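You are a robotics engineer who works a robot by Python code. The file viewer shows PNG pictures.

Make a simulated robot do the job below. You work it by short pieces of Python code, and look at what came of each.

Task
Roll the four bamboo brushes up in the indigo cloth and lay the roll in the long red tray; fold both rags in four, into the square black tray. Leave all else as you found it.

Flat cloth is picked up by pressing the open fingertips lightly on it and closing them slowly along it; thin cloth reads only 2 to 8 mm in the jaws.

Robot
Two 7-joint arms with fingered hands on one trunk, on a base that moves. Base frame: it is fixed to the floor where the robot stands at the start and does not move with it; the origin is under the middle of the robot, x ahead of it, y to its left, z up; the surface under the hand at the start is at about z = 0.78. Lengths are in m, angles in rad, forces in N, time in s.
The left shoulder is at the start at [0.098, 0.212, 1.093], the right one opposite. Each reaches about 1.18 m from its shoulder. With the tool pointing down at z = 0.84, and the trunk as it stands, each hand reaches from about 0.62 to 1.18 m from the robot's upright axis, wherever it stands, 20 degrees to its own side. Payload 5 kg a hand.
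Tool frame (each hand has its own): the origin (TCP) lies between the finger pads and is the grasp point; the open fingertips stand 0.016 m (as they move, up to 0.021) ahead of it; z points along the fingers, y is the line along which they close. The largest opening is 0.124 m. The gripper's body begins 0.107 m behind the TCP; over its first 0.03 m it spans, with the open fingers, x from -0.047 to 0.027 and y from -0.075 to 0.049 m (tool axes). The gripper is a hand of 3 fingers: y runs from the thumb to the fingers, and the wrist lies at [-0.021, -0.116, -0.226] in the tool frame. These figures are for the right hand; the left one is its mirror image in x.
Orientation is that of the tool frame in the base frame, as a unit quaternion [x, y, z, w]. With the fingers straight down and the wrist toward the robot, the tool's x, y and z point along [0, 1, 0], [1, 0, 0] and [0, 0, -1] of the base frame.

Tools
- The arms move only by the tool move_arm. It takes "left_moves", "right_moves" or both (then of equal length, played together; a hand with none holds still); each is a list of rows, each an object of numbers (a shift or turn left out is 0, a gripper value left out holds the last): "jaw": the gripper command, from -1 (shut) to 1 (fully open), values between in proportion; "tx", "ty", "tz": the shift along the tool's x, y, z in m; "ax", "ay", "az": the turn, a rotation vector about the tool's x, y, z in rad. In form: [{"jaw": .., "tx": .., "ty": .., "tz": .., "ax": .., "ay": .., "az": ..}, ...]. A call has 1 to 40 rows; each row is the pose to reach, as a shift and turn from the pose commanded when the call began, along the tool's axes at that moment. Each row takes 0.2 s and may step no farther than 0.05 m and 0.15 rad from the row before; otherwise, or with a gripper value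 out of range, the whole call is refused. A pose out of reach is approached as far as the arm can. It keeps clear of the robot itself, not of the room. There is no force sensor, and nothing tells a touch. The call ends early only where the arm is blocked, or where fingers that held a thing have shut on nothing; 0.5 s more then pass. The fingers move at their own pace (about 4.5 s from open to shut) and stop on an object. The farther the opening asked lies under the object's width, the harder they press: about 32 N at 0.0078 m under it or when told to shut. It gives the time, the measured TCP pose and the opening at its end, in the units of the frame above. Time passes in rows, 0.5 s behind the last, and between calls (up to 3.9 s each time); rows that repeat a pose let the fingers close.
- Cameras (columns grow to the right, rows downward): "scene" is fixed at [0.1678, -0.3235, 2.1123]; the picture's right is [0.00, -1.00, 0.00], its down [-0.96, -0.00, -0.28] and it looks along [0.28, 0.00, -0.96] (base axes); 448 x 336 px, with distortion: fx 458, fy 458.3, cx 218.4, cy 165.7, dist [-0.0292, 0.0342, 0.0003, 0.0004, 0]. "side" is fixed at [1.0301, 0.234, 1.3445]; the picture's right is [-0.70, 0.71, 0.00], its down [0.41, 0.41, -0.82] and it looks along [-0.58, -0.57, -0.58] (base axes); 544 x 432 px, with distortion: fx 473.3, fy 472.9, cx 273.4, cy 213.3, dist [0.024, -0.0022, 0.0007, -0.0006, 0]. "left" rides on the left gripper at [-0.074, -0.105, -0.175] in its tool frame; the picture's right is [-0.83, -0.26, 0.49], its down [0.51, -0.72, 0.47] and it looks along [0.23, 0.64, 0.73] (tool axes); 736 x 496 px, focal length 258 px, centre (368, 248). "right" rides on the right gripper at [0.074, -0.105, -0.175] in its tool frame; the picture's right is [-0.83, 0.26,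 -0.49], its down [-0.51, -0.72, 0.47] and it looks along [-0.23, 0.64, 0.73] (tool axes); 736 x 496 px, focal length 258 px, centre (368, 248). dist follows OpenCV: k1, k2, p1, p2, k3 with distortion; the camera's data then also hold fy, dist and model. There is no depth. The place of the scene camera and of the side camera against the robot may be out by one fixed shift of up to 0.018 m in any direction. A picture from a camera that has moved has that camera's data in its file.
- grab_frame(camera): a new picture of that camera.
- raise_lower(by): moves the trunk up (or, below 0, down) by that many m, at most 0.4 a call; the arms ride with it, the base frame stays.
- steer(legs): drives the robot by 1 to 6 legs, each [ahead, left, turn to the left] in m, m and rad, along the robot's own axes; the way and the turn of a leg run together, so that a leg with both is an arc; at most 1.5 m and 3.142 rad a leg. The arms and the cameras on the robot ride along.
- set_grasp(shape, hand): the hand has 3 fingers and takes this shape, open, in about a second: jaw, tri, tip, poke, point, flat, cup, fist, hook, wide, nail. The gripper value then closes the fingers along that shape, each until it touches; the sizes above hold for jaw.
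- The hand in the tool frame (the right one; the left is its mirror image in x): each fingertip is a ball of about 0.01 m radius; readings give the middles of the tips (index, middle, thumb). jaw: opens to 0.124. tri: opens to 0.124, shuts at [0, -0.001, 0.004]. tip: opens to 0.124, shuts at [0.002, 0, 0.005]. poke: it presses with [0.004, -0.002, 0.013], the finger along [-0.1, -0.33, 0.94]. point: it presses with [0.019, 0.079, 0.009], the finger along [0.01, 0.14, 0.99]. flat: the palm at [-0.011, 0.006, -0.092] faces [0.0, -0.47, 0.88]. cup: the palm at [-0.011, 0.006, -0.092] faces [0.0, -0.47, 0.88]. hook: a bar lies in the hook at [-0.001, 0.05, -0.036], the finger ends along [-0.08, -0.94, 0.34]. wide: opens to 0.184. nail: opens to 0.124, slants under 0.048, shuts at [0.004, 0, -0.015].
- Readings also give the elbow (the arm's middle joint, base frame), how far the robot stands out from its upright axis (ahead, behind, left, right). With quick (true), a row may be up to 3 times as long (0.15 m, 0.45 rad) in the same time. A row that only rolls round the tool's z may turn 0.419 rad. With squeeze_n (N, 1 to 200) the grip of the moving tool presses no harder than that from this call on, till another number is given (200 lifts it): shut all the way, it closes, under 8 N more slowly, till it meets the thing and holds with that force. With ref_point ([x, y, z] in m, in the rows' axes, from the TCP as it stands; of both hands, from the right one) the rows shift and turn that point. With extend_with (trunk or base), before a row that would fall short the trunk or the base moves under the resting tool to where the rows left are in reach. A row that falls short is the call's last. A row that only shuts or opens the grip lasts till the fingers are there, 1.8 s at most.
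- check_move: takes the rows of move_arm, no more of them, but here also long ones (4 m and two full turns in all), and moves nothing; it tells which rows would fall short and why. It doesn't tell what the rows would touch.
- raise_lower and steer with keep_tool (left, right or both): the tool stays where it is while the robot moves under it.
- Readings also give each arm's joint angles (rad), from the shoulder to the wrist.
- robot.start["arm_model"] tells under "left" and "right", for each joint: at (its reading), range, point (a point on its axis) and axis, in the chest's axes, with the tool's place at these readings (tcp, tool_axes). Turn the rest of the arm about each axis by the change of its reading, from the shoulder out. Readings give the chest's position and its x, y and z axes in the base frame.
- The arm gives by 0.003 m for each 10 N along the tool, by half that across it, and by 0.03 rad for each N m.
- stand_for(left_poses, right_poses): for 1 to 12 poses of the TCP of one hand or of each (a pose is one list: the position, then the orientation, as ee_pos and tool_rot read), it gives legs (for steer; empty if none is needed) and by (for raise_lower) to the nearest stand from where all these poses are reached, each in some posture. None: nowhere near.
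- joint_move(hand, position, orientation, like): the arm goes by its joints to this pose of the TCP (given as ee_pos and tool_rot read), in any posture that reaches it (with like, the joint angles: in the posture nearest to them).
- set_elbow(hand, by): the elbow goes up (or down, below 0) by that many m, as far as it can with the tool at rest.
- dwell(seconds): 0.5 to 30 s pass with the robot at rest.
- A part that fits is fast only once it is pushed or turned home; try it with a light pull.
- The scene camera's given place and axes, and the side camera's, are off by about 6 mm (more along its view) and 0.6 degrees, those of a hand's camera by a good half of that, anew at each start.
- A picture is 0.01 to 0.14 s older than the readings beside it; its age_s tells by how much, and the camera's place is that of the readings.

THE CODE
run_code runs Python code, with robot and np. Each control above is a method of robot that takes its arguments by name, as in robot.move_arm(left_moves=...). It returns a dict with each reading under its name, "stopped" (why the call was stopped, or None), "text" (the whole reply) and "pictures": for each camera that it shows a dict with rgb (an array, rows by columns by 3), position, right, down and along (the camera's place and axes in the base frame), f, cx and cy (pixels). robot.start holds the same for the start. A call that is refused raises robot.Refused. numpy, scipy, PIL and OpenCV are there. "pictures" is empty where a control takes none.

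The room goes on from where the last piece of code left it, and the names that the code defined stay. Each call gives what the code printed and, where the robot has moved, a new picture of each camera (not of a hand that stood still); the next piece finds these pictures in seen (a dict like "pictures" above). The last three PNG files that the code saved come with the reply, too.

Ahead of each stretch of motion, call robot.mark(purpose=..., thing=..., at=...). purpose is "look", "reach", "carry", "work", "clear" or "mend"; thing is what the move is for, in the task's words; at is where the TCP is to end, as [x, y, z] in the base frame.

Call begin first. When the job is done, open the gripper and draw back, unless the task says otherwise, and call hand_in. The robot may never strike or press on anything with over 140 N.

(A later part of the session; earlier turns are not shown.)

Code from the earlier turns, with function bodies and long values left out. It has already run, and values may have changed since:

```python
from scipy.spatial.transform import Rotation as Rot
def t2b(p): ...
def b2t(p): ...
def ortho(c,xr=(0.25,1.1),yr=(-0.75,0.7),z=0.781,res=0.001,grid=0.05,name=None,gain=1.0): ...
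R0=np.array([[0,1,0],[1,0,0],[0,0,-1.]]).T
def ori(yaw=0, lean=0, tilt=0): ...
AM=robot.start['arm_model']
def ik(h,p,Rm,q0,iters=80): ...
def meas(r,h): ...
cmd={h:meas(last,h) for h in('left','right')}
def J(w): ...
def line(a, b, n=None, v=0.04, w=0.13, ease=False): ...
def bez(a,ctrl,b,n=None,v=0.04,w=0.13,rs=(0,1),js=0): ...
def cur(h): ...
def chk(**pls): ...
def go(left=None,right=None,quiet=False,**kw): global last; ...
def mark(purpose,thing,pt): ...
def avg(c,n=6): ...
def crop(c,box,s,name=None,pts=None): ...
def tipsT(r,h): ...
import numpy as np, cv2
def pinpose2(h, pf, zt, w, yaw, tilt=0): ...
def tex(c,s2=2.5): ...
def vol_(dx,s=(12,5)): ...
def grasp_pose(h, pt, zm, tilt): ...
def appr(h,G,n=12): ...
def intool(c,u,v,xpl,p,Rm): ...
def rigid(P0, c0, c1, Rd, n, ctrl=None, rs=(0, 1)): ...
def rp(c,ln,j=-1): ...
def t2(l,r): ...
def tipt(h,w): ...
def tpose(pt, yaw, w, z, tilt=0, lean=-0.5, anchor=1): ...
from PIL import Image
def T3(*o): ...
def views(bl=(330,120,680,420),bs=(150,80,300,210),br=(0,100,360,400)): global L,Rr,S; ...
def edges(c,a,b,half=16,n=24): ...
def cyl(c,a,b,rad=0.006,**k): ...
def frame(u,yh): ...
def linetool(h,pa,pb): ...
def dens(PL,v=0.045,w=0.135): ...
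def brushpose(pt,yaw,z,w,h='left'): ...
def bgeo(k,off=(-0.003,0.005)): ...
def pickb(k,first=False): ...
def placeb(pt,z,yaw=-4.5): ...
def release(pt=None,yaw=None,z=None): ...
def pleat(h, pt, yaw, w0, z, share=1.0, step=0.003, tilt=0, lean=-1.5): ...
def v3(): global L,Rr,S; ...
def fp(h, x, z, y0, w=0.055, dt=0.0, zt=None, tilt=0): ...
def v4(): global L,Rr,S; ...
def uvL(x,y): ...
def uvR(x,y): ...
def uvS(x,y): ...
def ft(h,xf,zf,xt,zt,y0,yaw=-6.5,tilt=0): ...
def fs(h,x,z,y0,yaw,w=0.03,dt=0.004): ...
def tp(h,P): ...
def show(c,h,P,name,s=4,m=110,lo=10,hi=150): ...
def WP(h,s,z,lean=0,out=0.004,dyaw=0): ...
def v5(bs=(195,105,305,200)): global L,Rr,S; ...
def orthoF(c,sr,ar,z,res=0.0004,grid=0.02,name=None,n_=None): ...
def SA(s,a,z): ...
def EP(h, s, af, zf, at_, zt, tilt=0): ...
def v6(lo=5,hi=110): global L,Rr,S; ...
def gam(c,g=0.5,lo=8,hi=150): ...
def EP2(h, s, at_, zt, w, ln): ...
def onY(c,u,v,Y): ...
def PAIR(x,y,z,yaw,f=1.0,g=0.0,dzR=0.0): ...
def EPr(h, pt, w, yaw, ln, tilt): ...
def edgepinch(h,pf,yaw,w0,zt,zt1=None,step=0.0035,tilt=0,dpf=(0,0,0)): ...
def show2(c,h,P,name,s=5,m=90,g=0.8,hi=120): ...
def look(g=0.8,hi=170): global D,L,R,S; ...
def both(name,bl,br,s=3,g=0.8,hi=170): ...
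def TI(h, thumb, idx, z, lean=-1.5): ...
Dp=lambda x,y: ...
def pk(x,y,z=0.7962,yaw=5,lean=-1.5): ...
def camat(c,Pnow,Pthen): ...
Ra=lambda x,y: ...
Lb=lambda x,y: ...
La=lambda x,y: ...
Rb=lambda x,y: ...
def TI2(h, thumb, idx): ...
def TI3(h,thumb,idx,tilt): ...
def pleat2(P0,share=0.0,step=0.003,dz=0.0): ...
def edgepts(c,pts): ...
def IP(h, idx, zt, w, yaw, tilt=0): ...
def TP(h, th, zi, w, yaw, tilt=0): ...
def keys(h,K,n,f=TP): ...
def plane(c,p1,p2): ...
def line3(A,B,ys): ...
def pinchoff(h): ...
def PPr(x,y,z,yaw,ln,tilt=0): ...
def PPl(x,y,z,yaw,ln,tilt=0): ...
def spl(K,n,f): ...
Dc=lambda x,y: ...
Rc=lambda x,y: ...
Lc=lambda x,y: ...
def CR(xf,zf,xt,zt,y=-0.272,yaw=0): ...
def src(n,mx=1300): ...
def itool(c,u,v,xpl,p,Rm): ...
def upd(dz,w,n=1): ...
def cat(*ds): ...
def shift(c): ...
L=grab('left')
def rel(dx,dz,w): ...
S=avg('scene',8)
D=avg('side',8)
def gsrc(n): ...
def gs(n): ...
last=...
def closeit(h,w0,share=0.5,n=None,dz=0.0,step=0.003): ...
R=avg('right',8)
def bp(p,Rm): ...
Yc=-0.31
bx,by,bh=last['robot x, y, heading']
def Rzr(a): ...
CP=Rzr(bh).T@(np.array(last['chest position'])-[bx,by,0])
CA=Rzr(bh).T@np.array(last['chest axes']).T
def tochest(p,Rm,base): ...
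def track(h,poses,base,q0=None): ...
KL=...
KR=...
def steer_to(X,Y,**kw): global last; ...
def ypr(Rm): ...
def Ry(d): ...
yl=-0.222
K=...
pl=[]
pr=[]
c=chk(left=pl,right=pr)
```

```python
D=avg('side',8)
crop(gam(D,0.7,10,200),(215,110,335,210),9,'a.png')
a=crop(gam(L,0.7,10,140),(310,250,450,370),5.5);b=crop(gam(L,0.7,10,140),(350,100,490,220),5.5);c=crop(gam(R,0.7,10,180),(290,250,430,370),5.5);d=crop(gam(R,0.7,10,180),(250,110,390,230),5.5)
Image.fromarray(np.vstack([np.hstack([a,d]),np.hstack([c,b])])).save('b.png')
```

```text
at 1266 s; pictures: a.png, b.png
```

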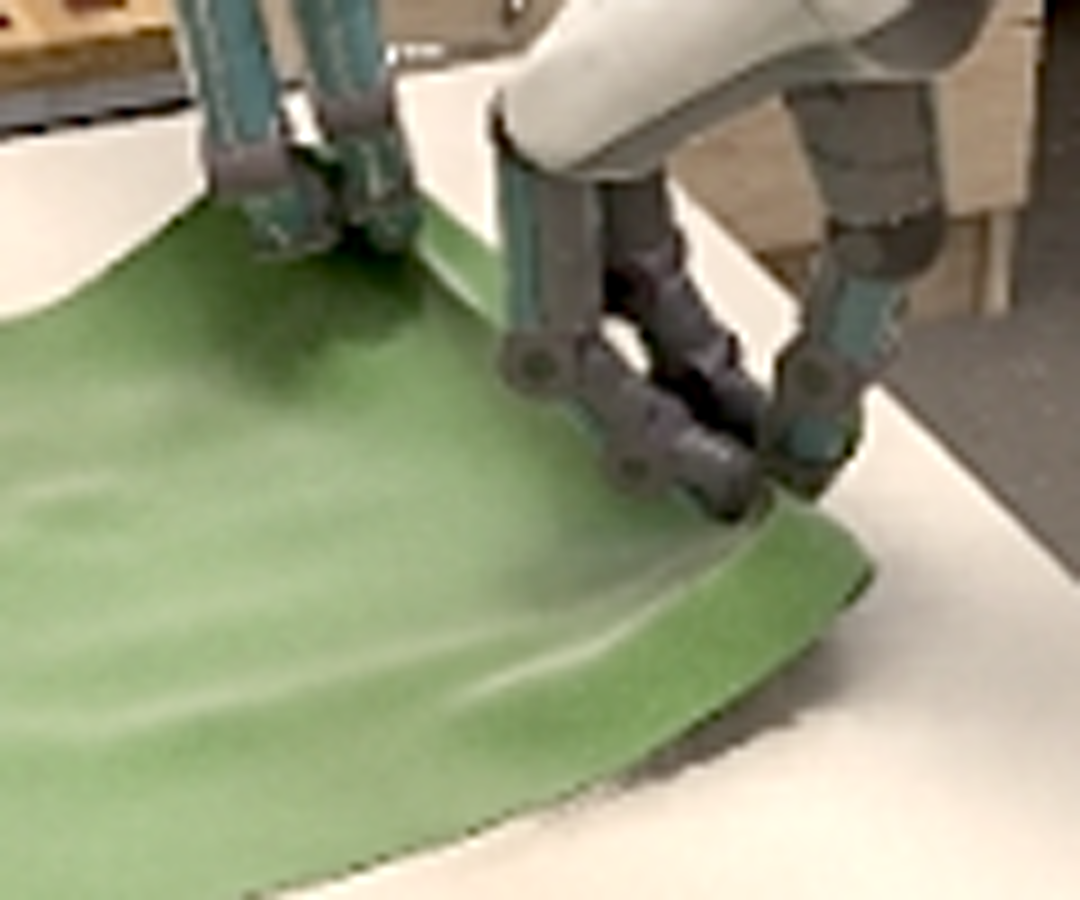

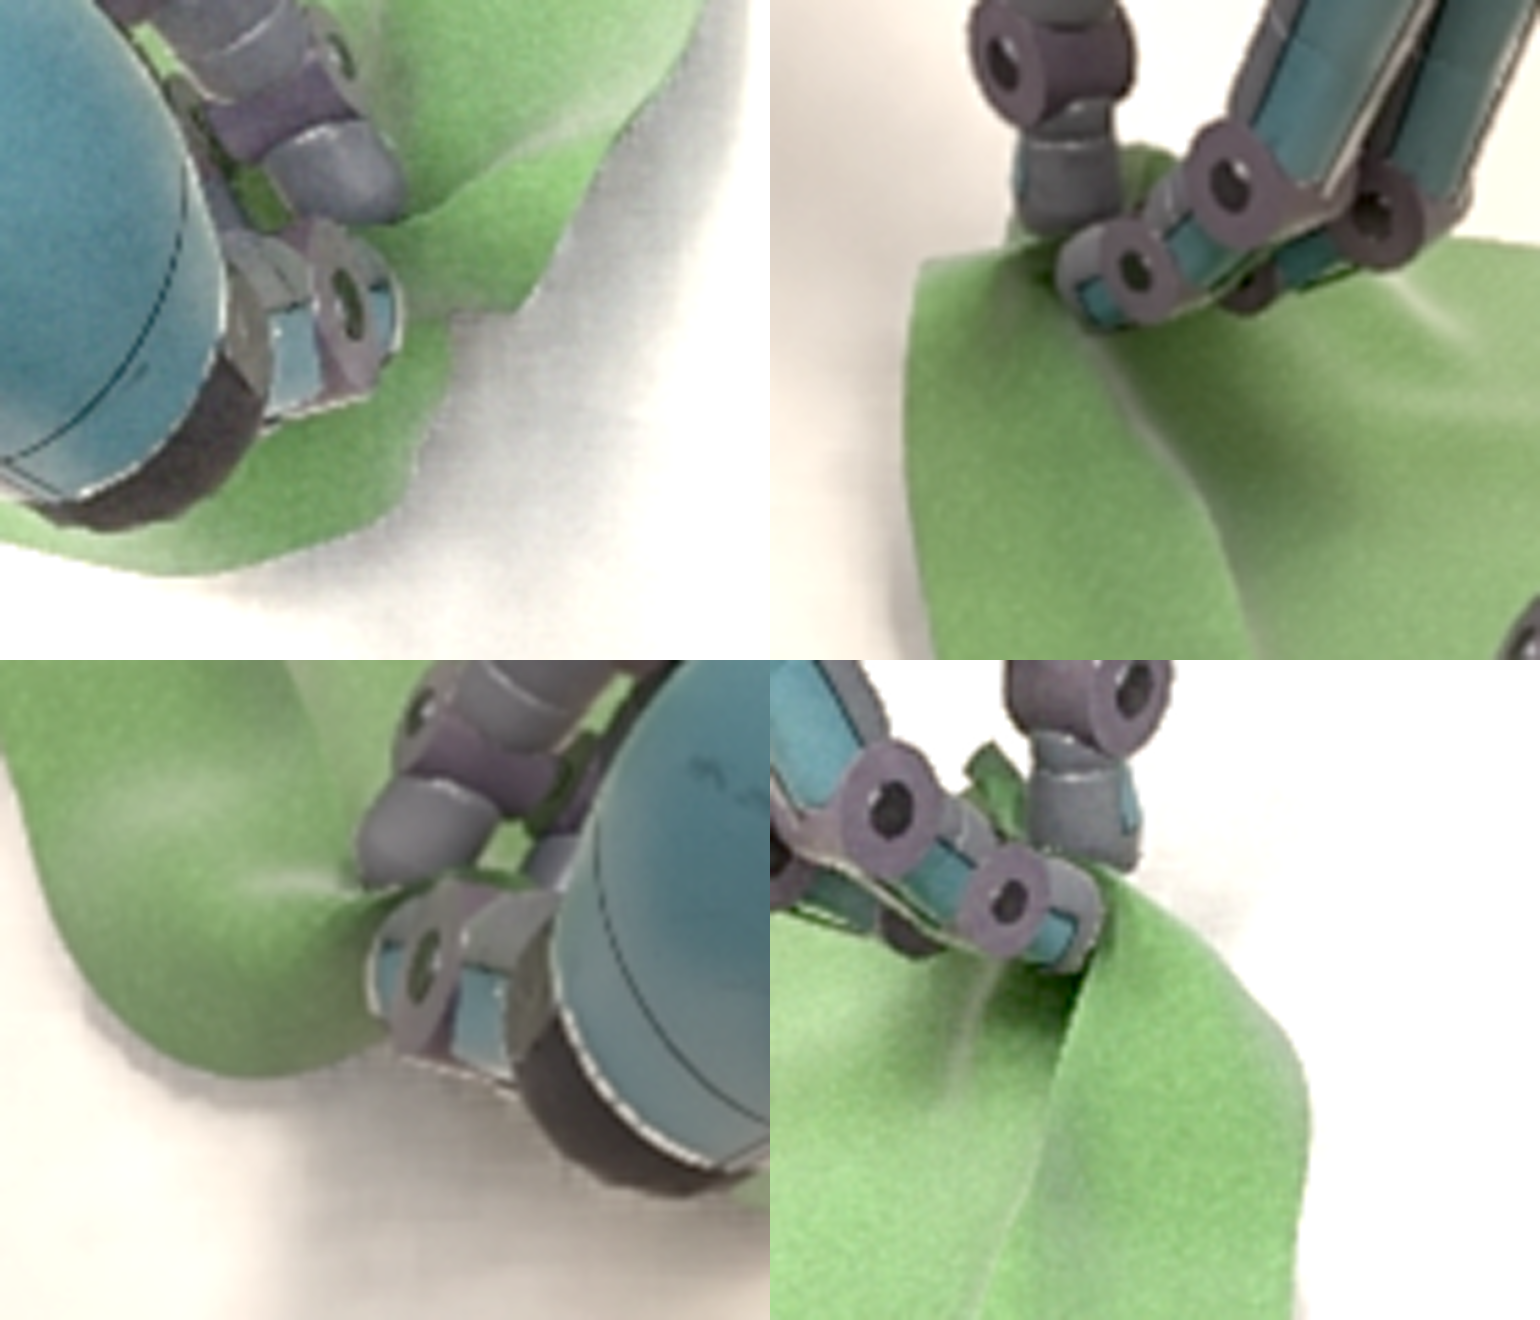

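```python
print(ypr(cur('left')[1]),ypr(cur('right')[1]))
bL=(np.array([0.436,-0.218,0.832]),ori(-30,18,0),-1);bR=(np.array([0.474,-0.399,0.842]),ori(35,32,0),-1)
pl=line(cur('left'),bL,n=9,ease=True);pr=line(cur('right'),bR,n=9,ease=True)
c=chk(left=pl,right=pr)
def v4(name='b.png',s=3.2):
    a=crop(gam(L,0.75,10,150),(270,110,500,400),s);b=crop(gam(R,0.75,10,190),(240,110,470,400),s);Image.fromarray(np.hstack([a,b])).save(name)
if 'every row' in c['text']:
    mark('work','green rag, lay it flat',bR[0])
    go(left=pl,right=pr);look();v4()
    crop(gam(D,0.7,10,200),(215,110,335,210),9,'a.png')
```

```text
[-42.5   8.1   8.1] [ 64.9   3.9 -13.6]
CHECK every row is in reach
left fingertips at the last pose, as now bent (base frame): [[0.311, -0.388, 0.824], [0.33, -0.372, 0.826], [0.307, -0.37, 0.833]]
right fingertips at the last pose, as now bent (base frame): [[0.28, -0.544, 0.832], [0.284, -0.569, 0.834], [0.269, -0.556, 0.844]]
t 1268.8 left at [ 0.4363 -0.2182  0.8316] err mm [ 0.3 -0.2 -0.4] rot [0.002 0.002 0.002] w 0.0055 tips [[-0.0086, 0.0113, 0.0045], [0.016, 0.0101, 0.0024], [-0.0012, -0.0067, 0.0006]]
t 1268.8 right at [ 0.4736 -0.3986  0.8417] err mm [-0.4  0.4 -0.3] rot [ 0.002 -0.008  0.   ] w 0.0059 tips [[0.0103, 0.0115, 0.0039], [-0.0149, 0.0101, 0.0034], [0.001, -0.0046, 0.001]]
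at 1269 s; pictures: scene, right, left, side, b.png, a.png
```

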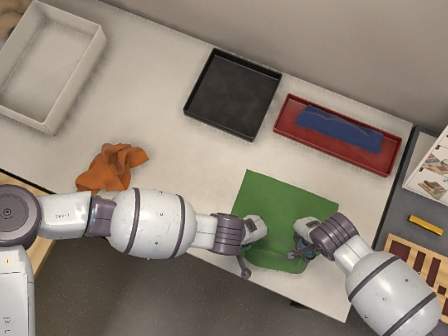

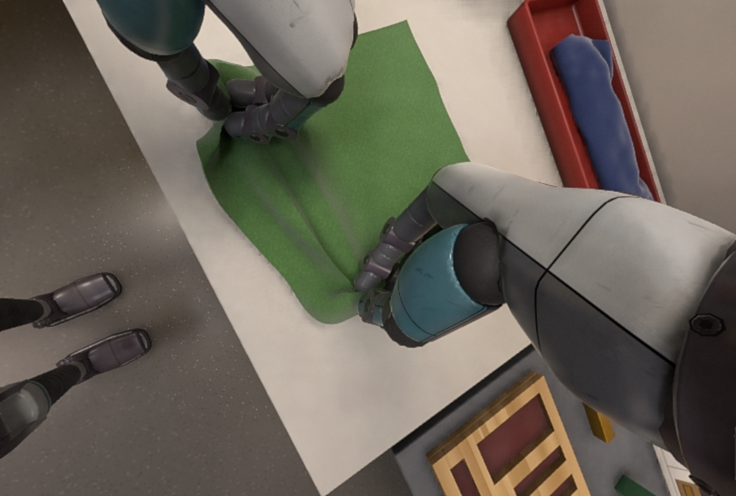

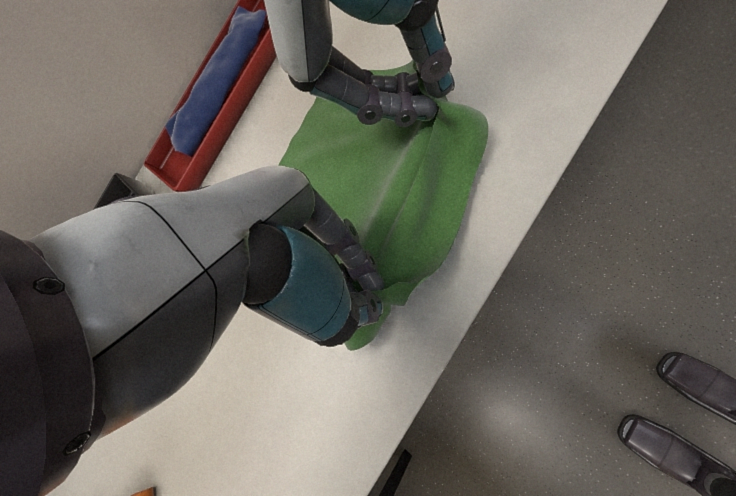

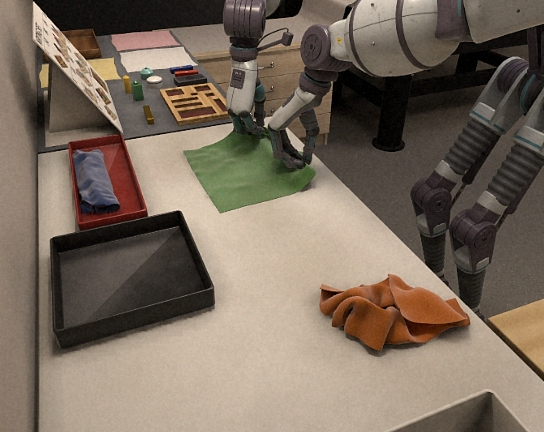

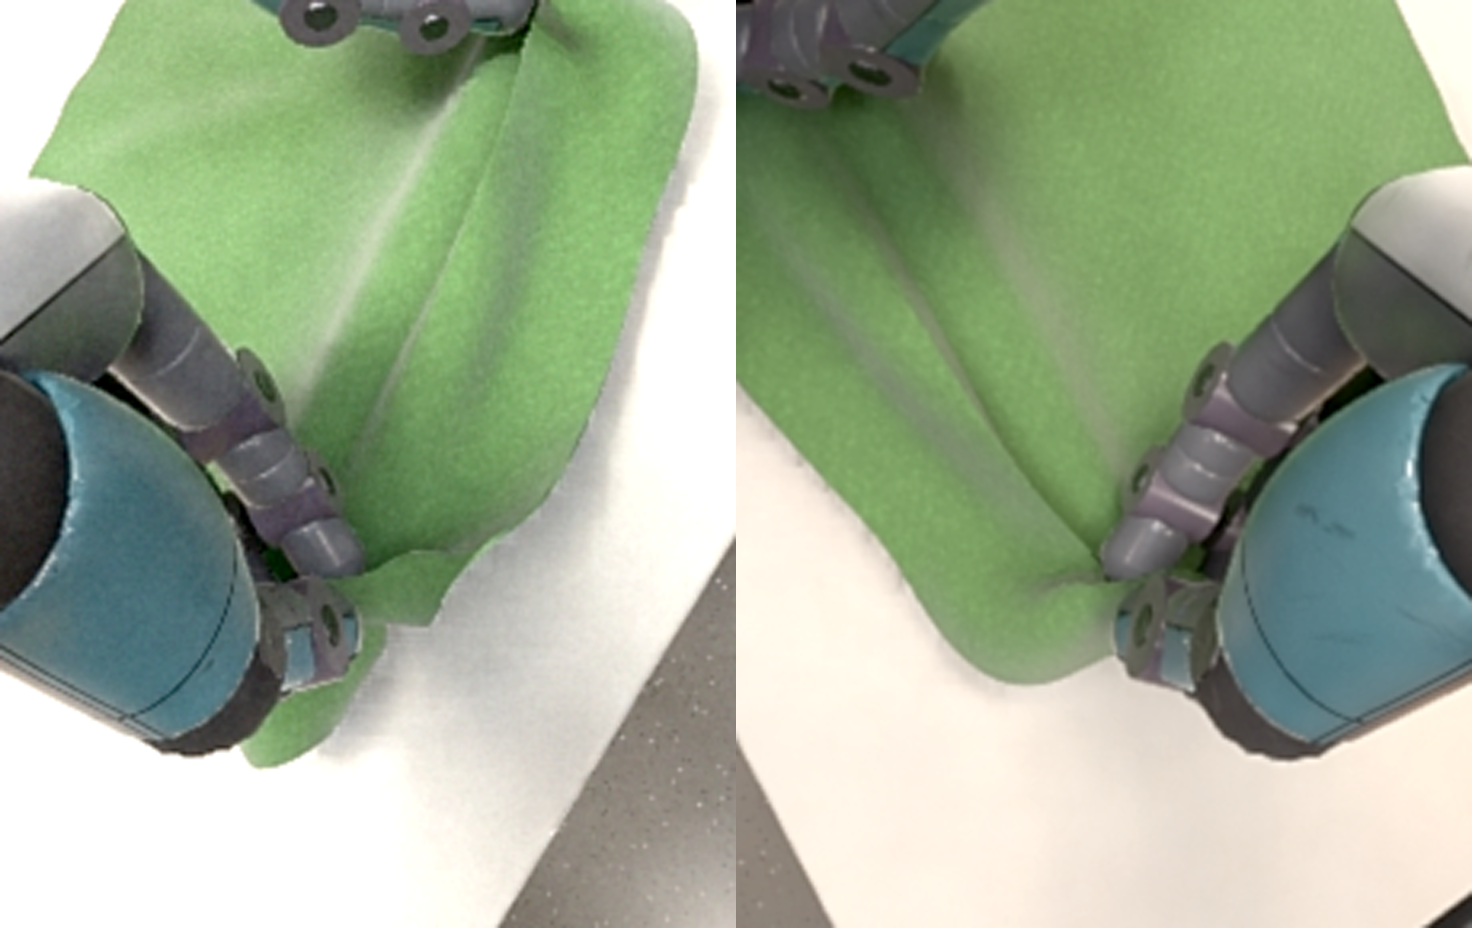

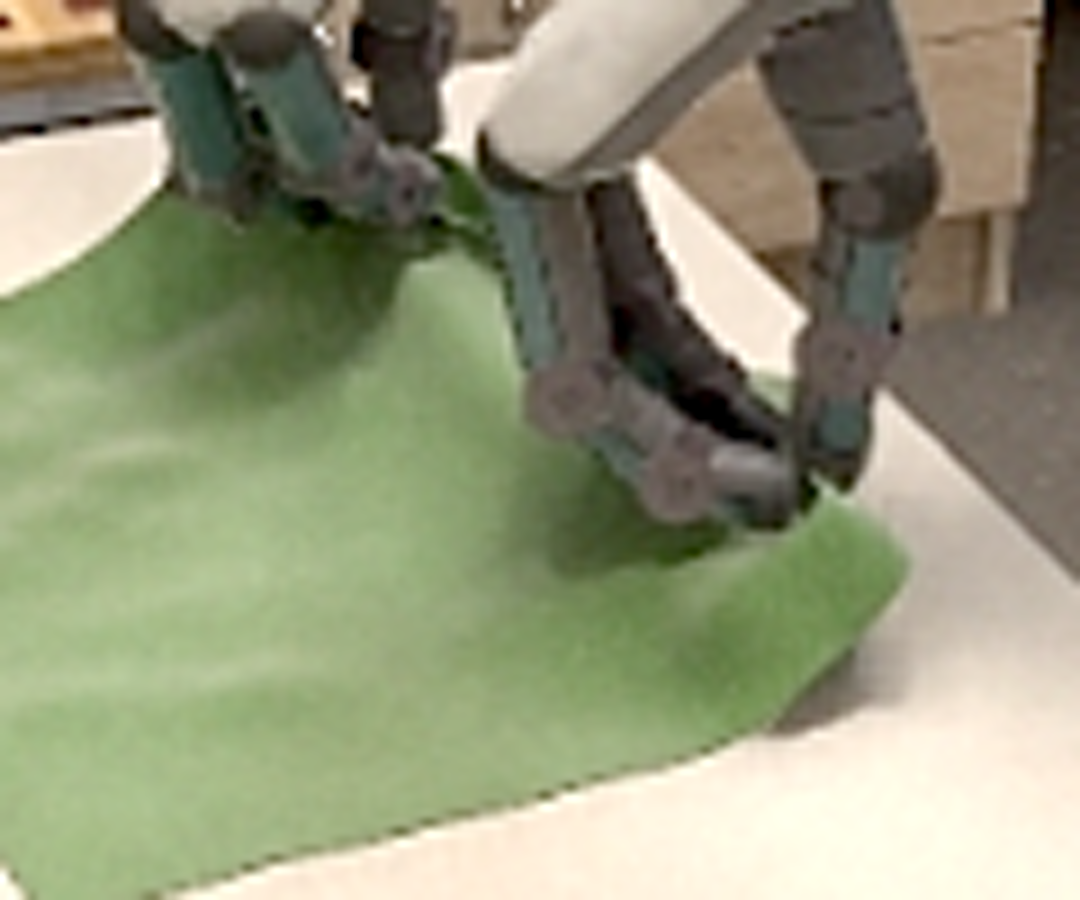

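```python
aL,aR=cur('left'),cur('right')
ws=[0.013,0.018,0.024,0.030,0.036,0.042,0.048]
def relrows(a,ws,share=0.0,d=(0,0,0)):
    p,Rm,_=a;return [(p-Rm[:,1]*w/2*(1-2*share)+np.array(d)*(i+1)/len(ws),Rm,J(w)) for i,w in enumerate(ws)]
pl=relrows(aL,ws,0.0,(-0.002,0.0,-0.004));pr=relrows(aR,ws,0.0,(-0.002,-0.002,-0.008))
pl+=bez(pl[-1],[pl[-1][0]+[0,0,0.03]],(np.array([0.43,-0.19,0.90]),ori(-45,5,0),J(0.04)),n=6)
pr+=bez(pr[-1],[pr[-1][0]+[0,0,0.03]],(np.array([0.46,-0.43,0.90]),ori(45,10,0),J(0.04)),n=6)
mark('clear','green rag',pl[-1][0])
go(left=pl,right=pr);look()
kw=dict(xr=(0.34,0.72),yr=(-0.52,-0.1),z=0.782,res=0.0006,grid=0.02)
def o4(kw,name='a.png'):
    Image.fromarray(np.vstack([np.hstack([ortho(gam(S,0.8,10,220),**kw),ortho(gam(D,0.8,10,220),**kw)]),np.hstack([ortho(gam(L,0.8,10,170),**kw),ortho(gam(R,0.8,10,200),**kw)])])).save(name)
o4(kw)
```

```text
t 1272.0 left at [ 0.43   -0.1903  0.9002] err mm [ 0.  -0.3  0.2] rot [-0.001  0.002  0.   ] w 0.0393 tips [[-0.0084, 0.0291, 0.0053], [0.0158, 0.0288, 0.0046], [0.0004, -0.0317, 0.0027]]
t 1272.0 right at [ 0.4594 -0.4298  0.9005] err mm [-0.6  0.2  0.5] rot [ 0.002 -0.001  0.002] w 0.0376 tips [[0.0084, 0.0288, 0.0044], [-0.0154, 0.0302, 0.0056], [-0.0003, -0.0313, 0.0043]]
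at 1272 s; pictures: scene, right, left, side, a.png
```

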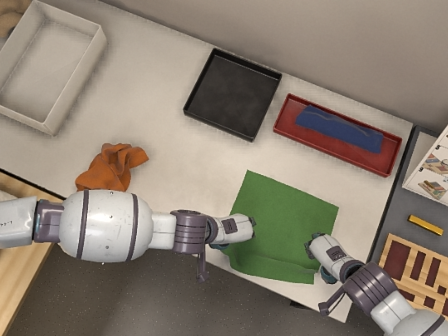

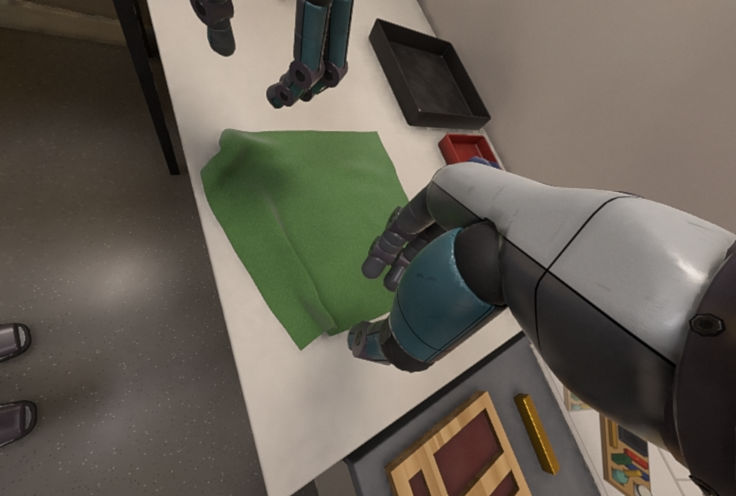

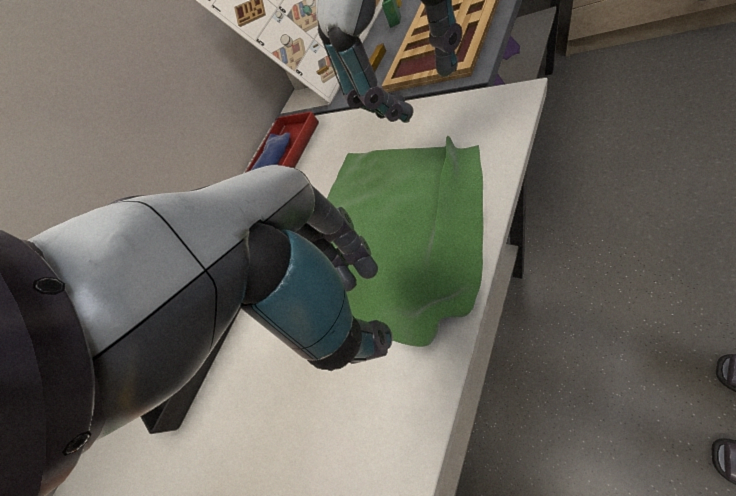

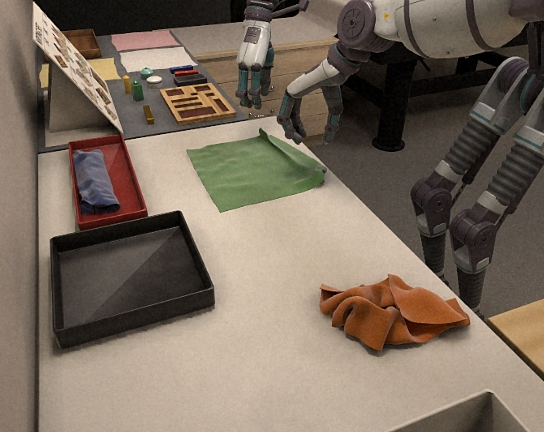

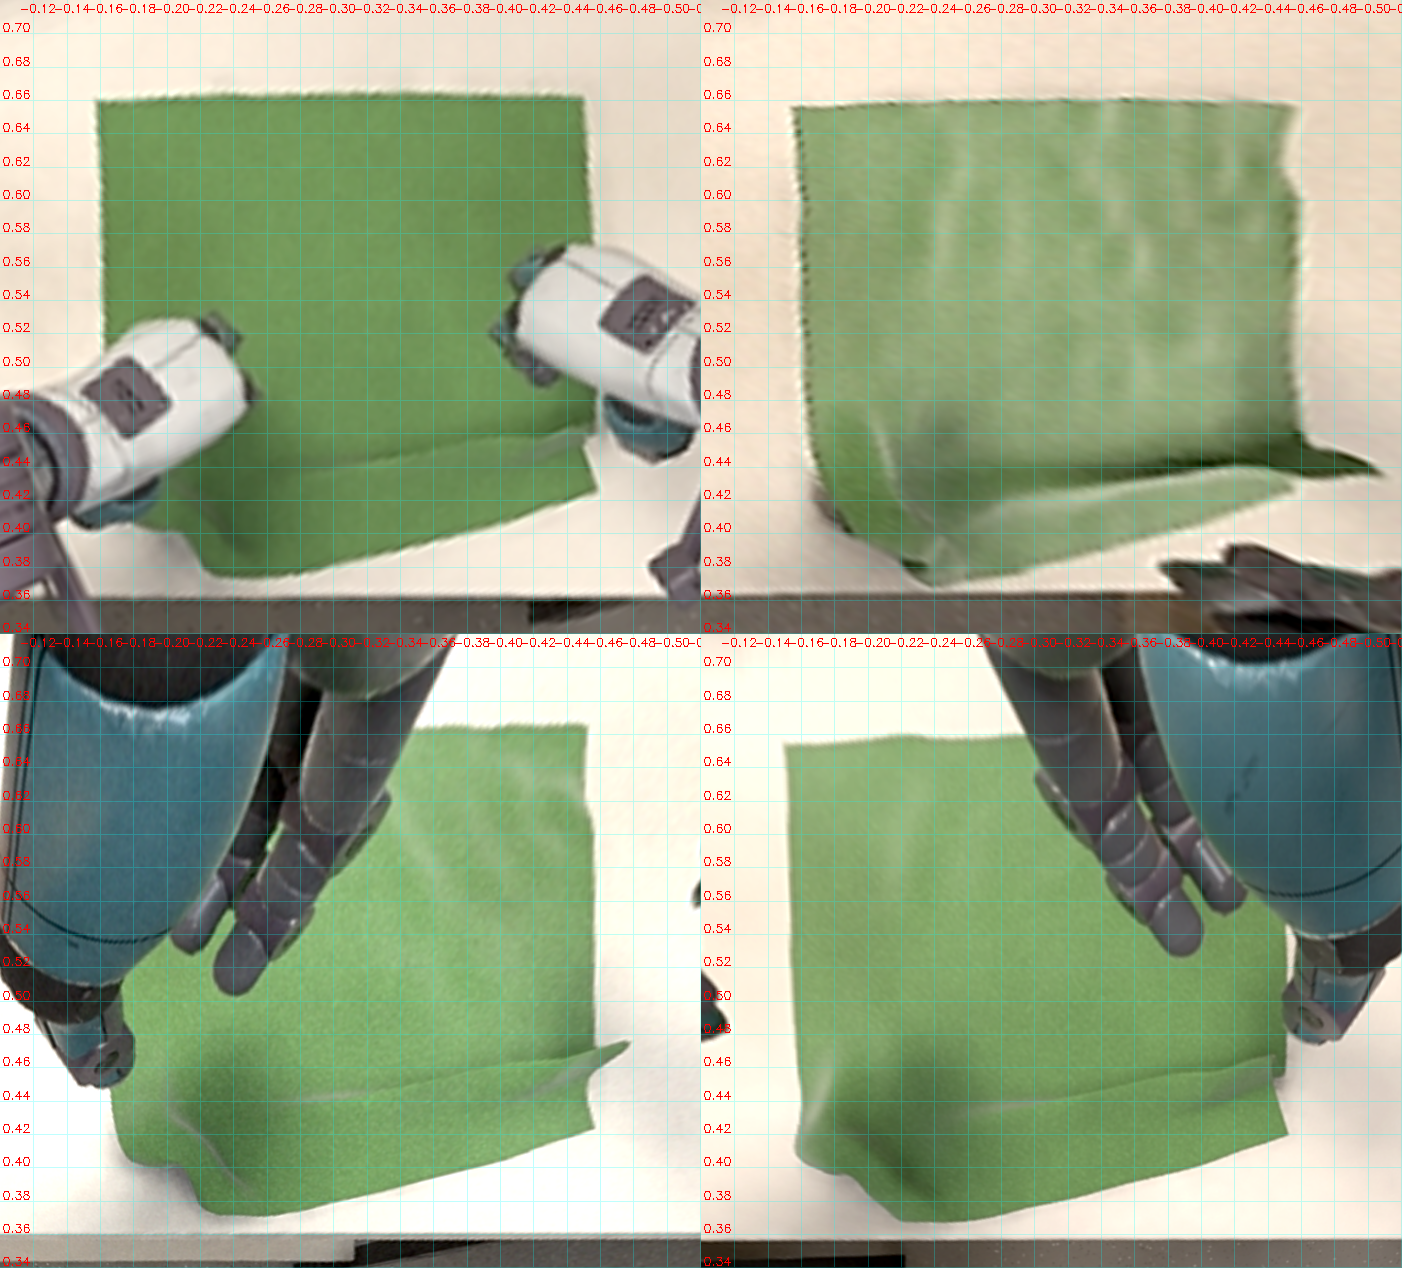

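```python
a=crop(gam(D,0.7,10,200),(245,118,335,203),8);b=crop(gam(L,0.7,10,140),(385,270,485,355),8)
c=crop(gam(R,0.7,10,180),(190,115,280,200),8);d=crop(gam(L,0.7,10,140),(400,120,500,205),8)
Image.fromarray(np.vstack([np.hstack([a,b]),np.hstack([c,d])])).save('b.png')
```

```text
at 1272 s; pictures: b.png
```

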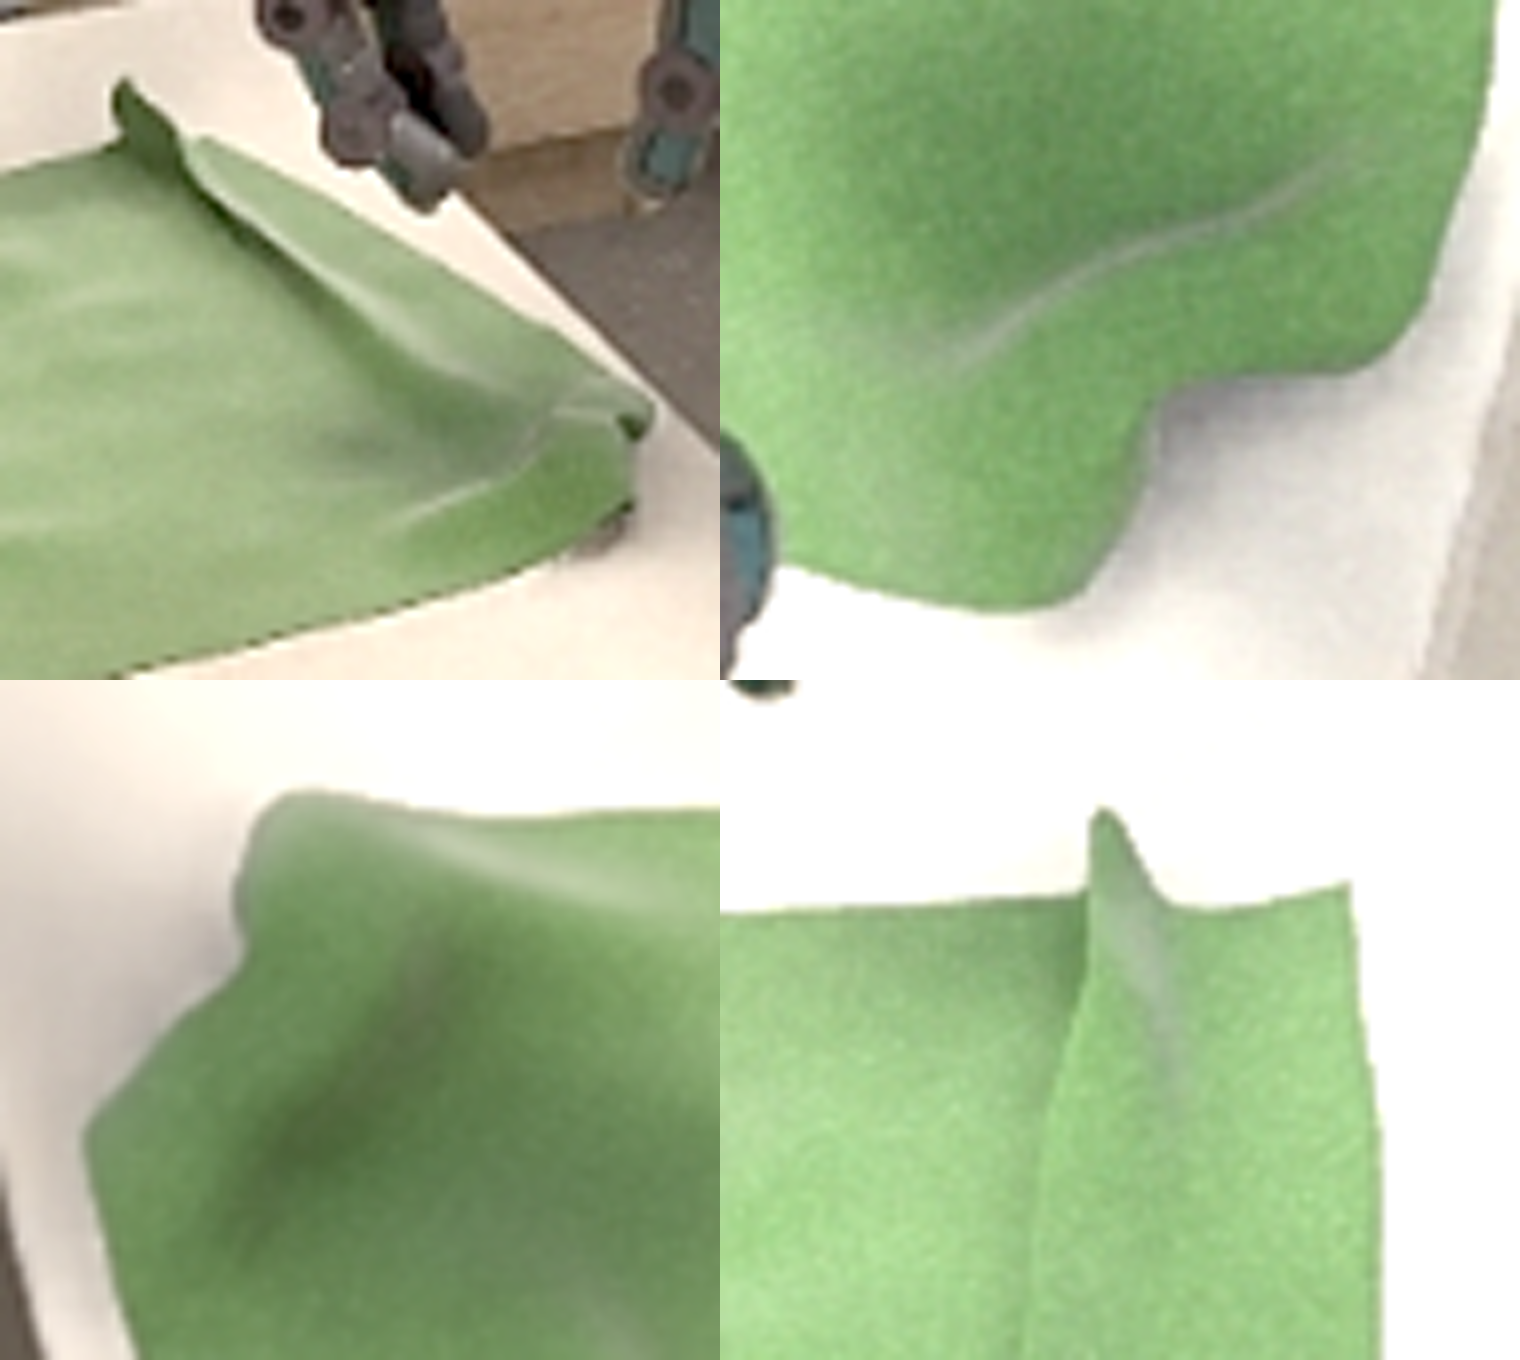

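```python
pf=np.array([0.487,-0.428,0.7925]);yw=8
def FP(h,pf,zt,w,yaw,tilt=0): return pinpose2(h,np.array(pf,float),zt,w,yaw,tilt)[0]
G=FP('right',pf,0.7922,0.034,yw);print(tp('right',G))
pr=bez(cur('right'),[G[0]+[0,0,0.07],G[0]+[0,0,0.03]],G,n=11,rs=(0,0.7))
c=chk(right=pr)
if 'every row' in c['text']:
    mark('work','green rag, smooth the ridge',G[0])
    r=go(right=pr);print(tipsT(r,'right'))
    look();show2(R,'right',G,'b.png',hi=190)
```

```text
[[ 0.485  -0.4155  0.7925]
 [ 0.489  -0.4405  0.7925]
 [ 0.4323 -0.432   0.7922]]
CHECK every row is in reach
right fingertips at the last pose, as now bent (base frame): [[0.28, -0.577, 0.793], [0.274, -0.6, 0.793], [0.22, -0.568, 0.792]]
t 1274.6 right at [ 0.4598 -0.4277  0.7966] err mm [-0.1  0.4 -0.2] rot [ 0.002  0.003 -0.003] w 0.0333 tips [[0.0077, 0.0265, 0.0052], [-0.0162, 0.0272, 0.0054], [0.0003, -0.0284, 0.0037]]
[[ 0.4851 -0.4164  0.7921]
 [ 0.4891 -0.44    0.7918]
 [ 0.4317 -0.4312  0.7922]]
at 1275 s; pictures: scene, right, side, b.png
```

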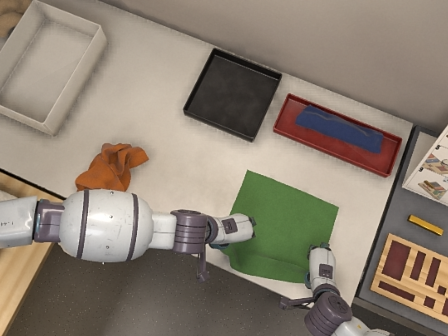

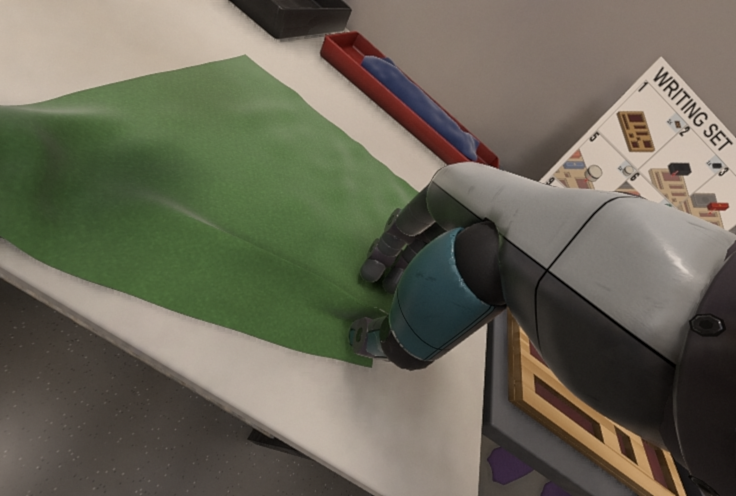

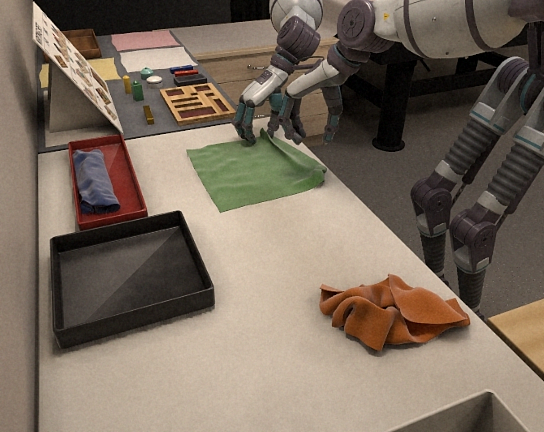

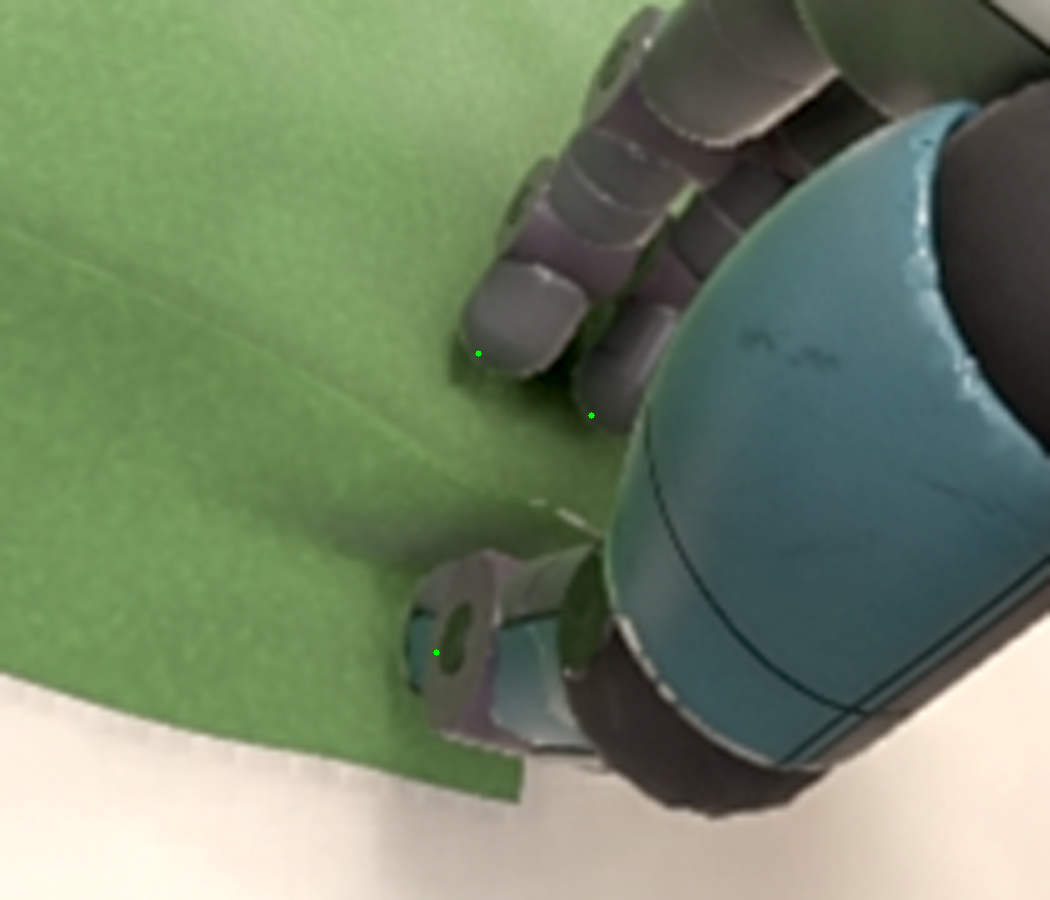

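```python
pf[2]=0.7892
pr=[FP('right',pf,0.7888,0.034,yw)]*2
r=go(right=pr);print(tipsT(r,'right'))
e=(meas(r,'right')[0]-cmd['right'][0])[2]
dz=float(np.clip(e-0.0015,-0.002,0.002));print(e,dz);pf[2]+=dz
pr=[FP('right',pf,pf[2]-0.0004,w,yw) for w in np.linspace(0.034,0.088,13)[1:]]
r=go(right=pr);print(tipsT(r,'right'))
look();crop(gam(D,0.7,10,200),(215,110,335,210),9,'a.png');
```

```text
t 1275.4 right at [ 0.4594 -0.4275  0.7962] err mm [-0.5  0.7  2.8] rot [ 0.001  0.005 -0.   ] w 0.0335 tips [[0.0077, 0.0265, 0.0052], [-0.0162, 0.0272, 0.0054], [-0.0001, -0.0281, 0.0032]]
[[ 0.4847 -0.4161  0.7917]
 [ 0.4887 -0.4397  0.7914]
 [ 0.4317 -0.4314  0.7923]]
0.002759262488799208 0.0012592624887992078
t 1278.2 right at [ 0.4334 -0.4319  0.7954] err mm [0.2 0.  1.1] rot [ 0.003  0.    -0.   ] w 0.0904 tips [[0.0089, 0.0529, 0.0044], [-0.0157, 0.0532, 0.005], [0.0001, -0.0589, 0.0029]]
[[ 0.4846 -0.4157  0.7922]
 [ 0.4883 -0.44    0.7915]
 [ 0.3751 -0.4399  0.7912]]
at 1278 s; pictures: scene, right, side, a.png
```

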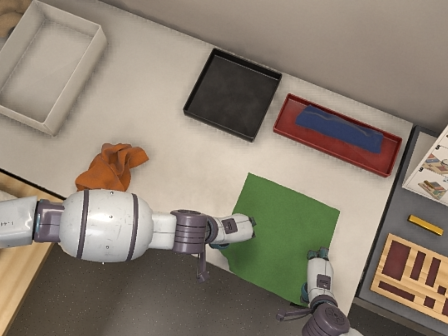

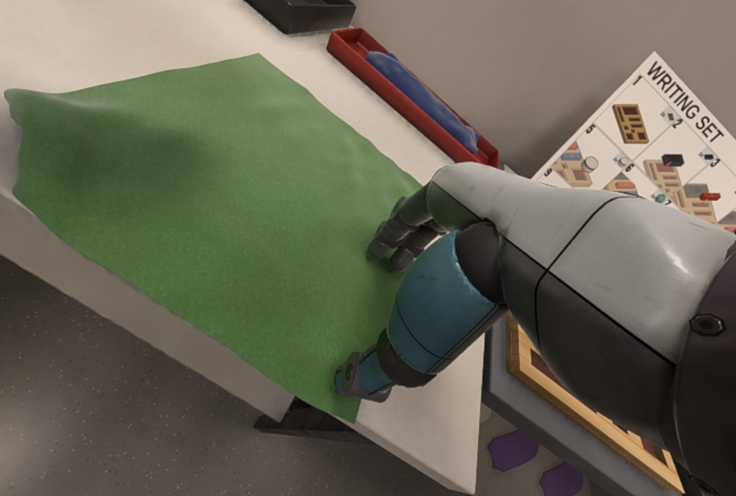

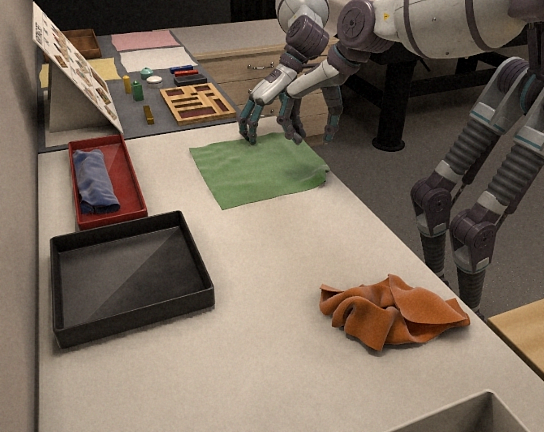

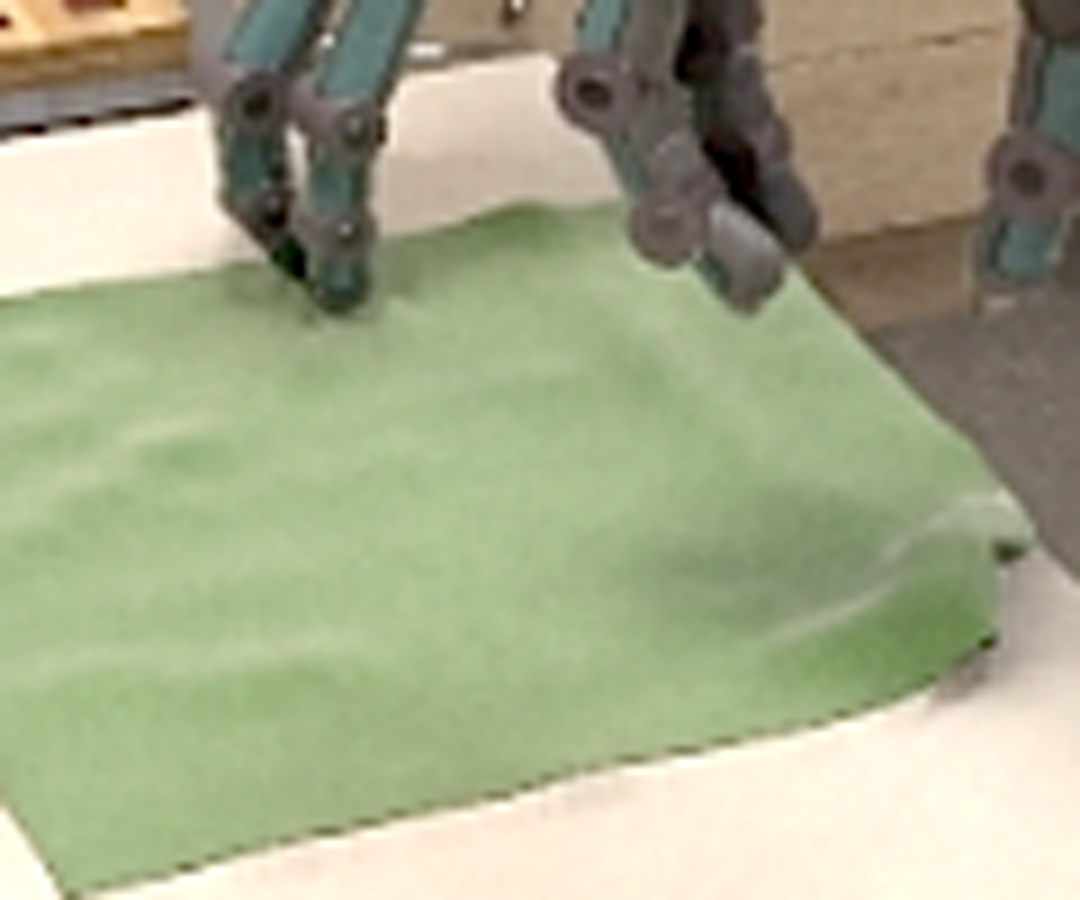

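```python
kw=dict(xr=(0.32,0.70),yr=(-0.52,-0.1),z=0.782,res=0.0006,grid=0.02);o4(kw)
```

```text
at 1278 s; pictures: a.png
```

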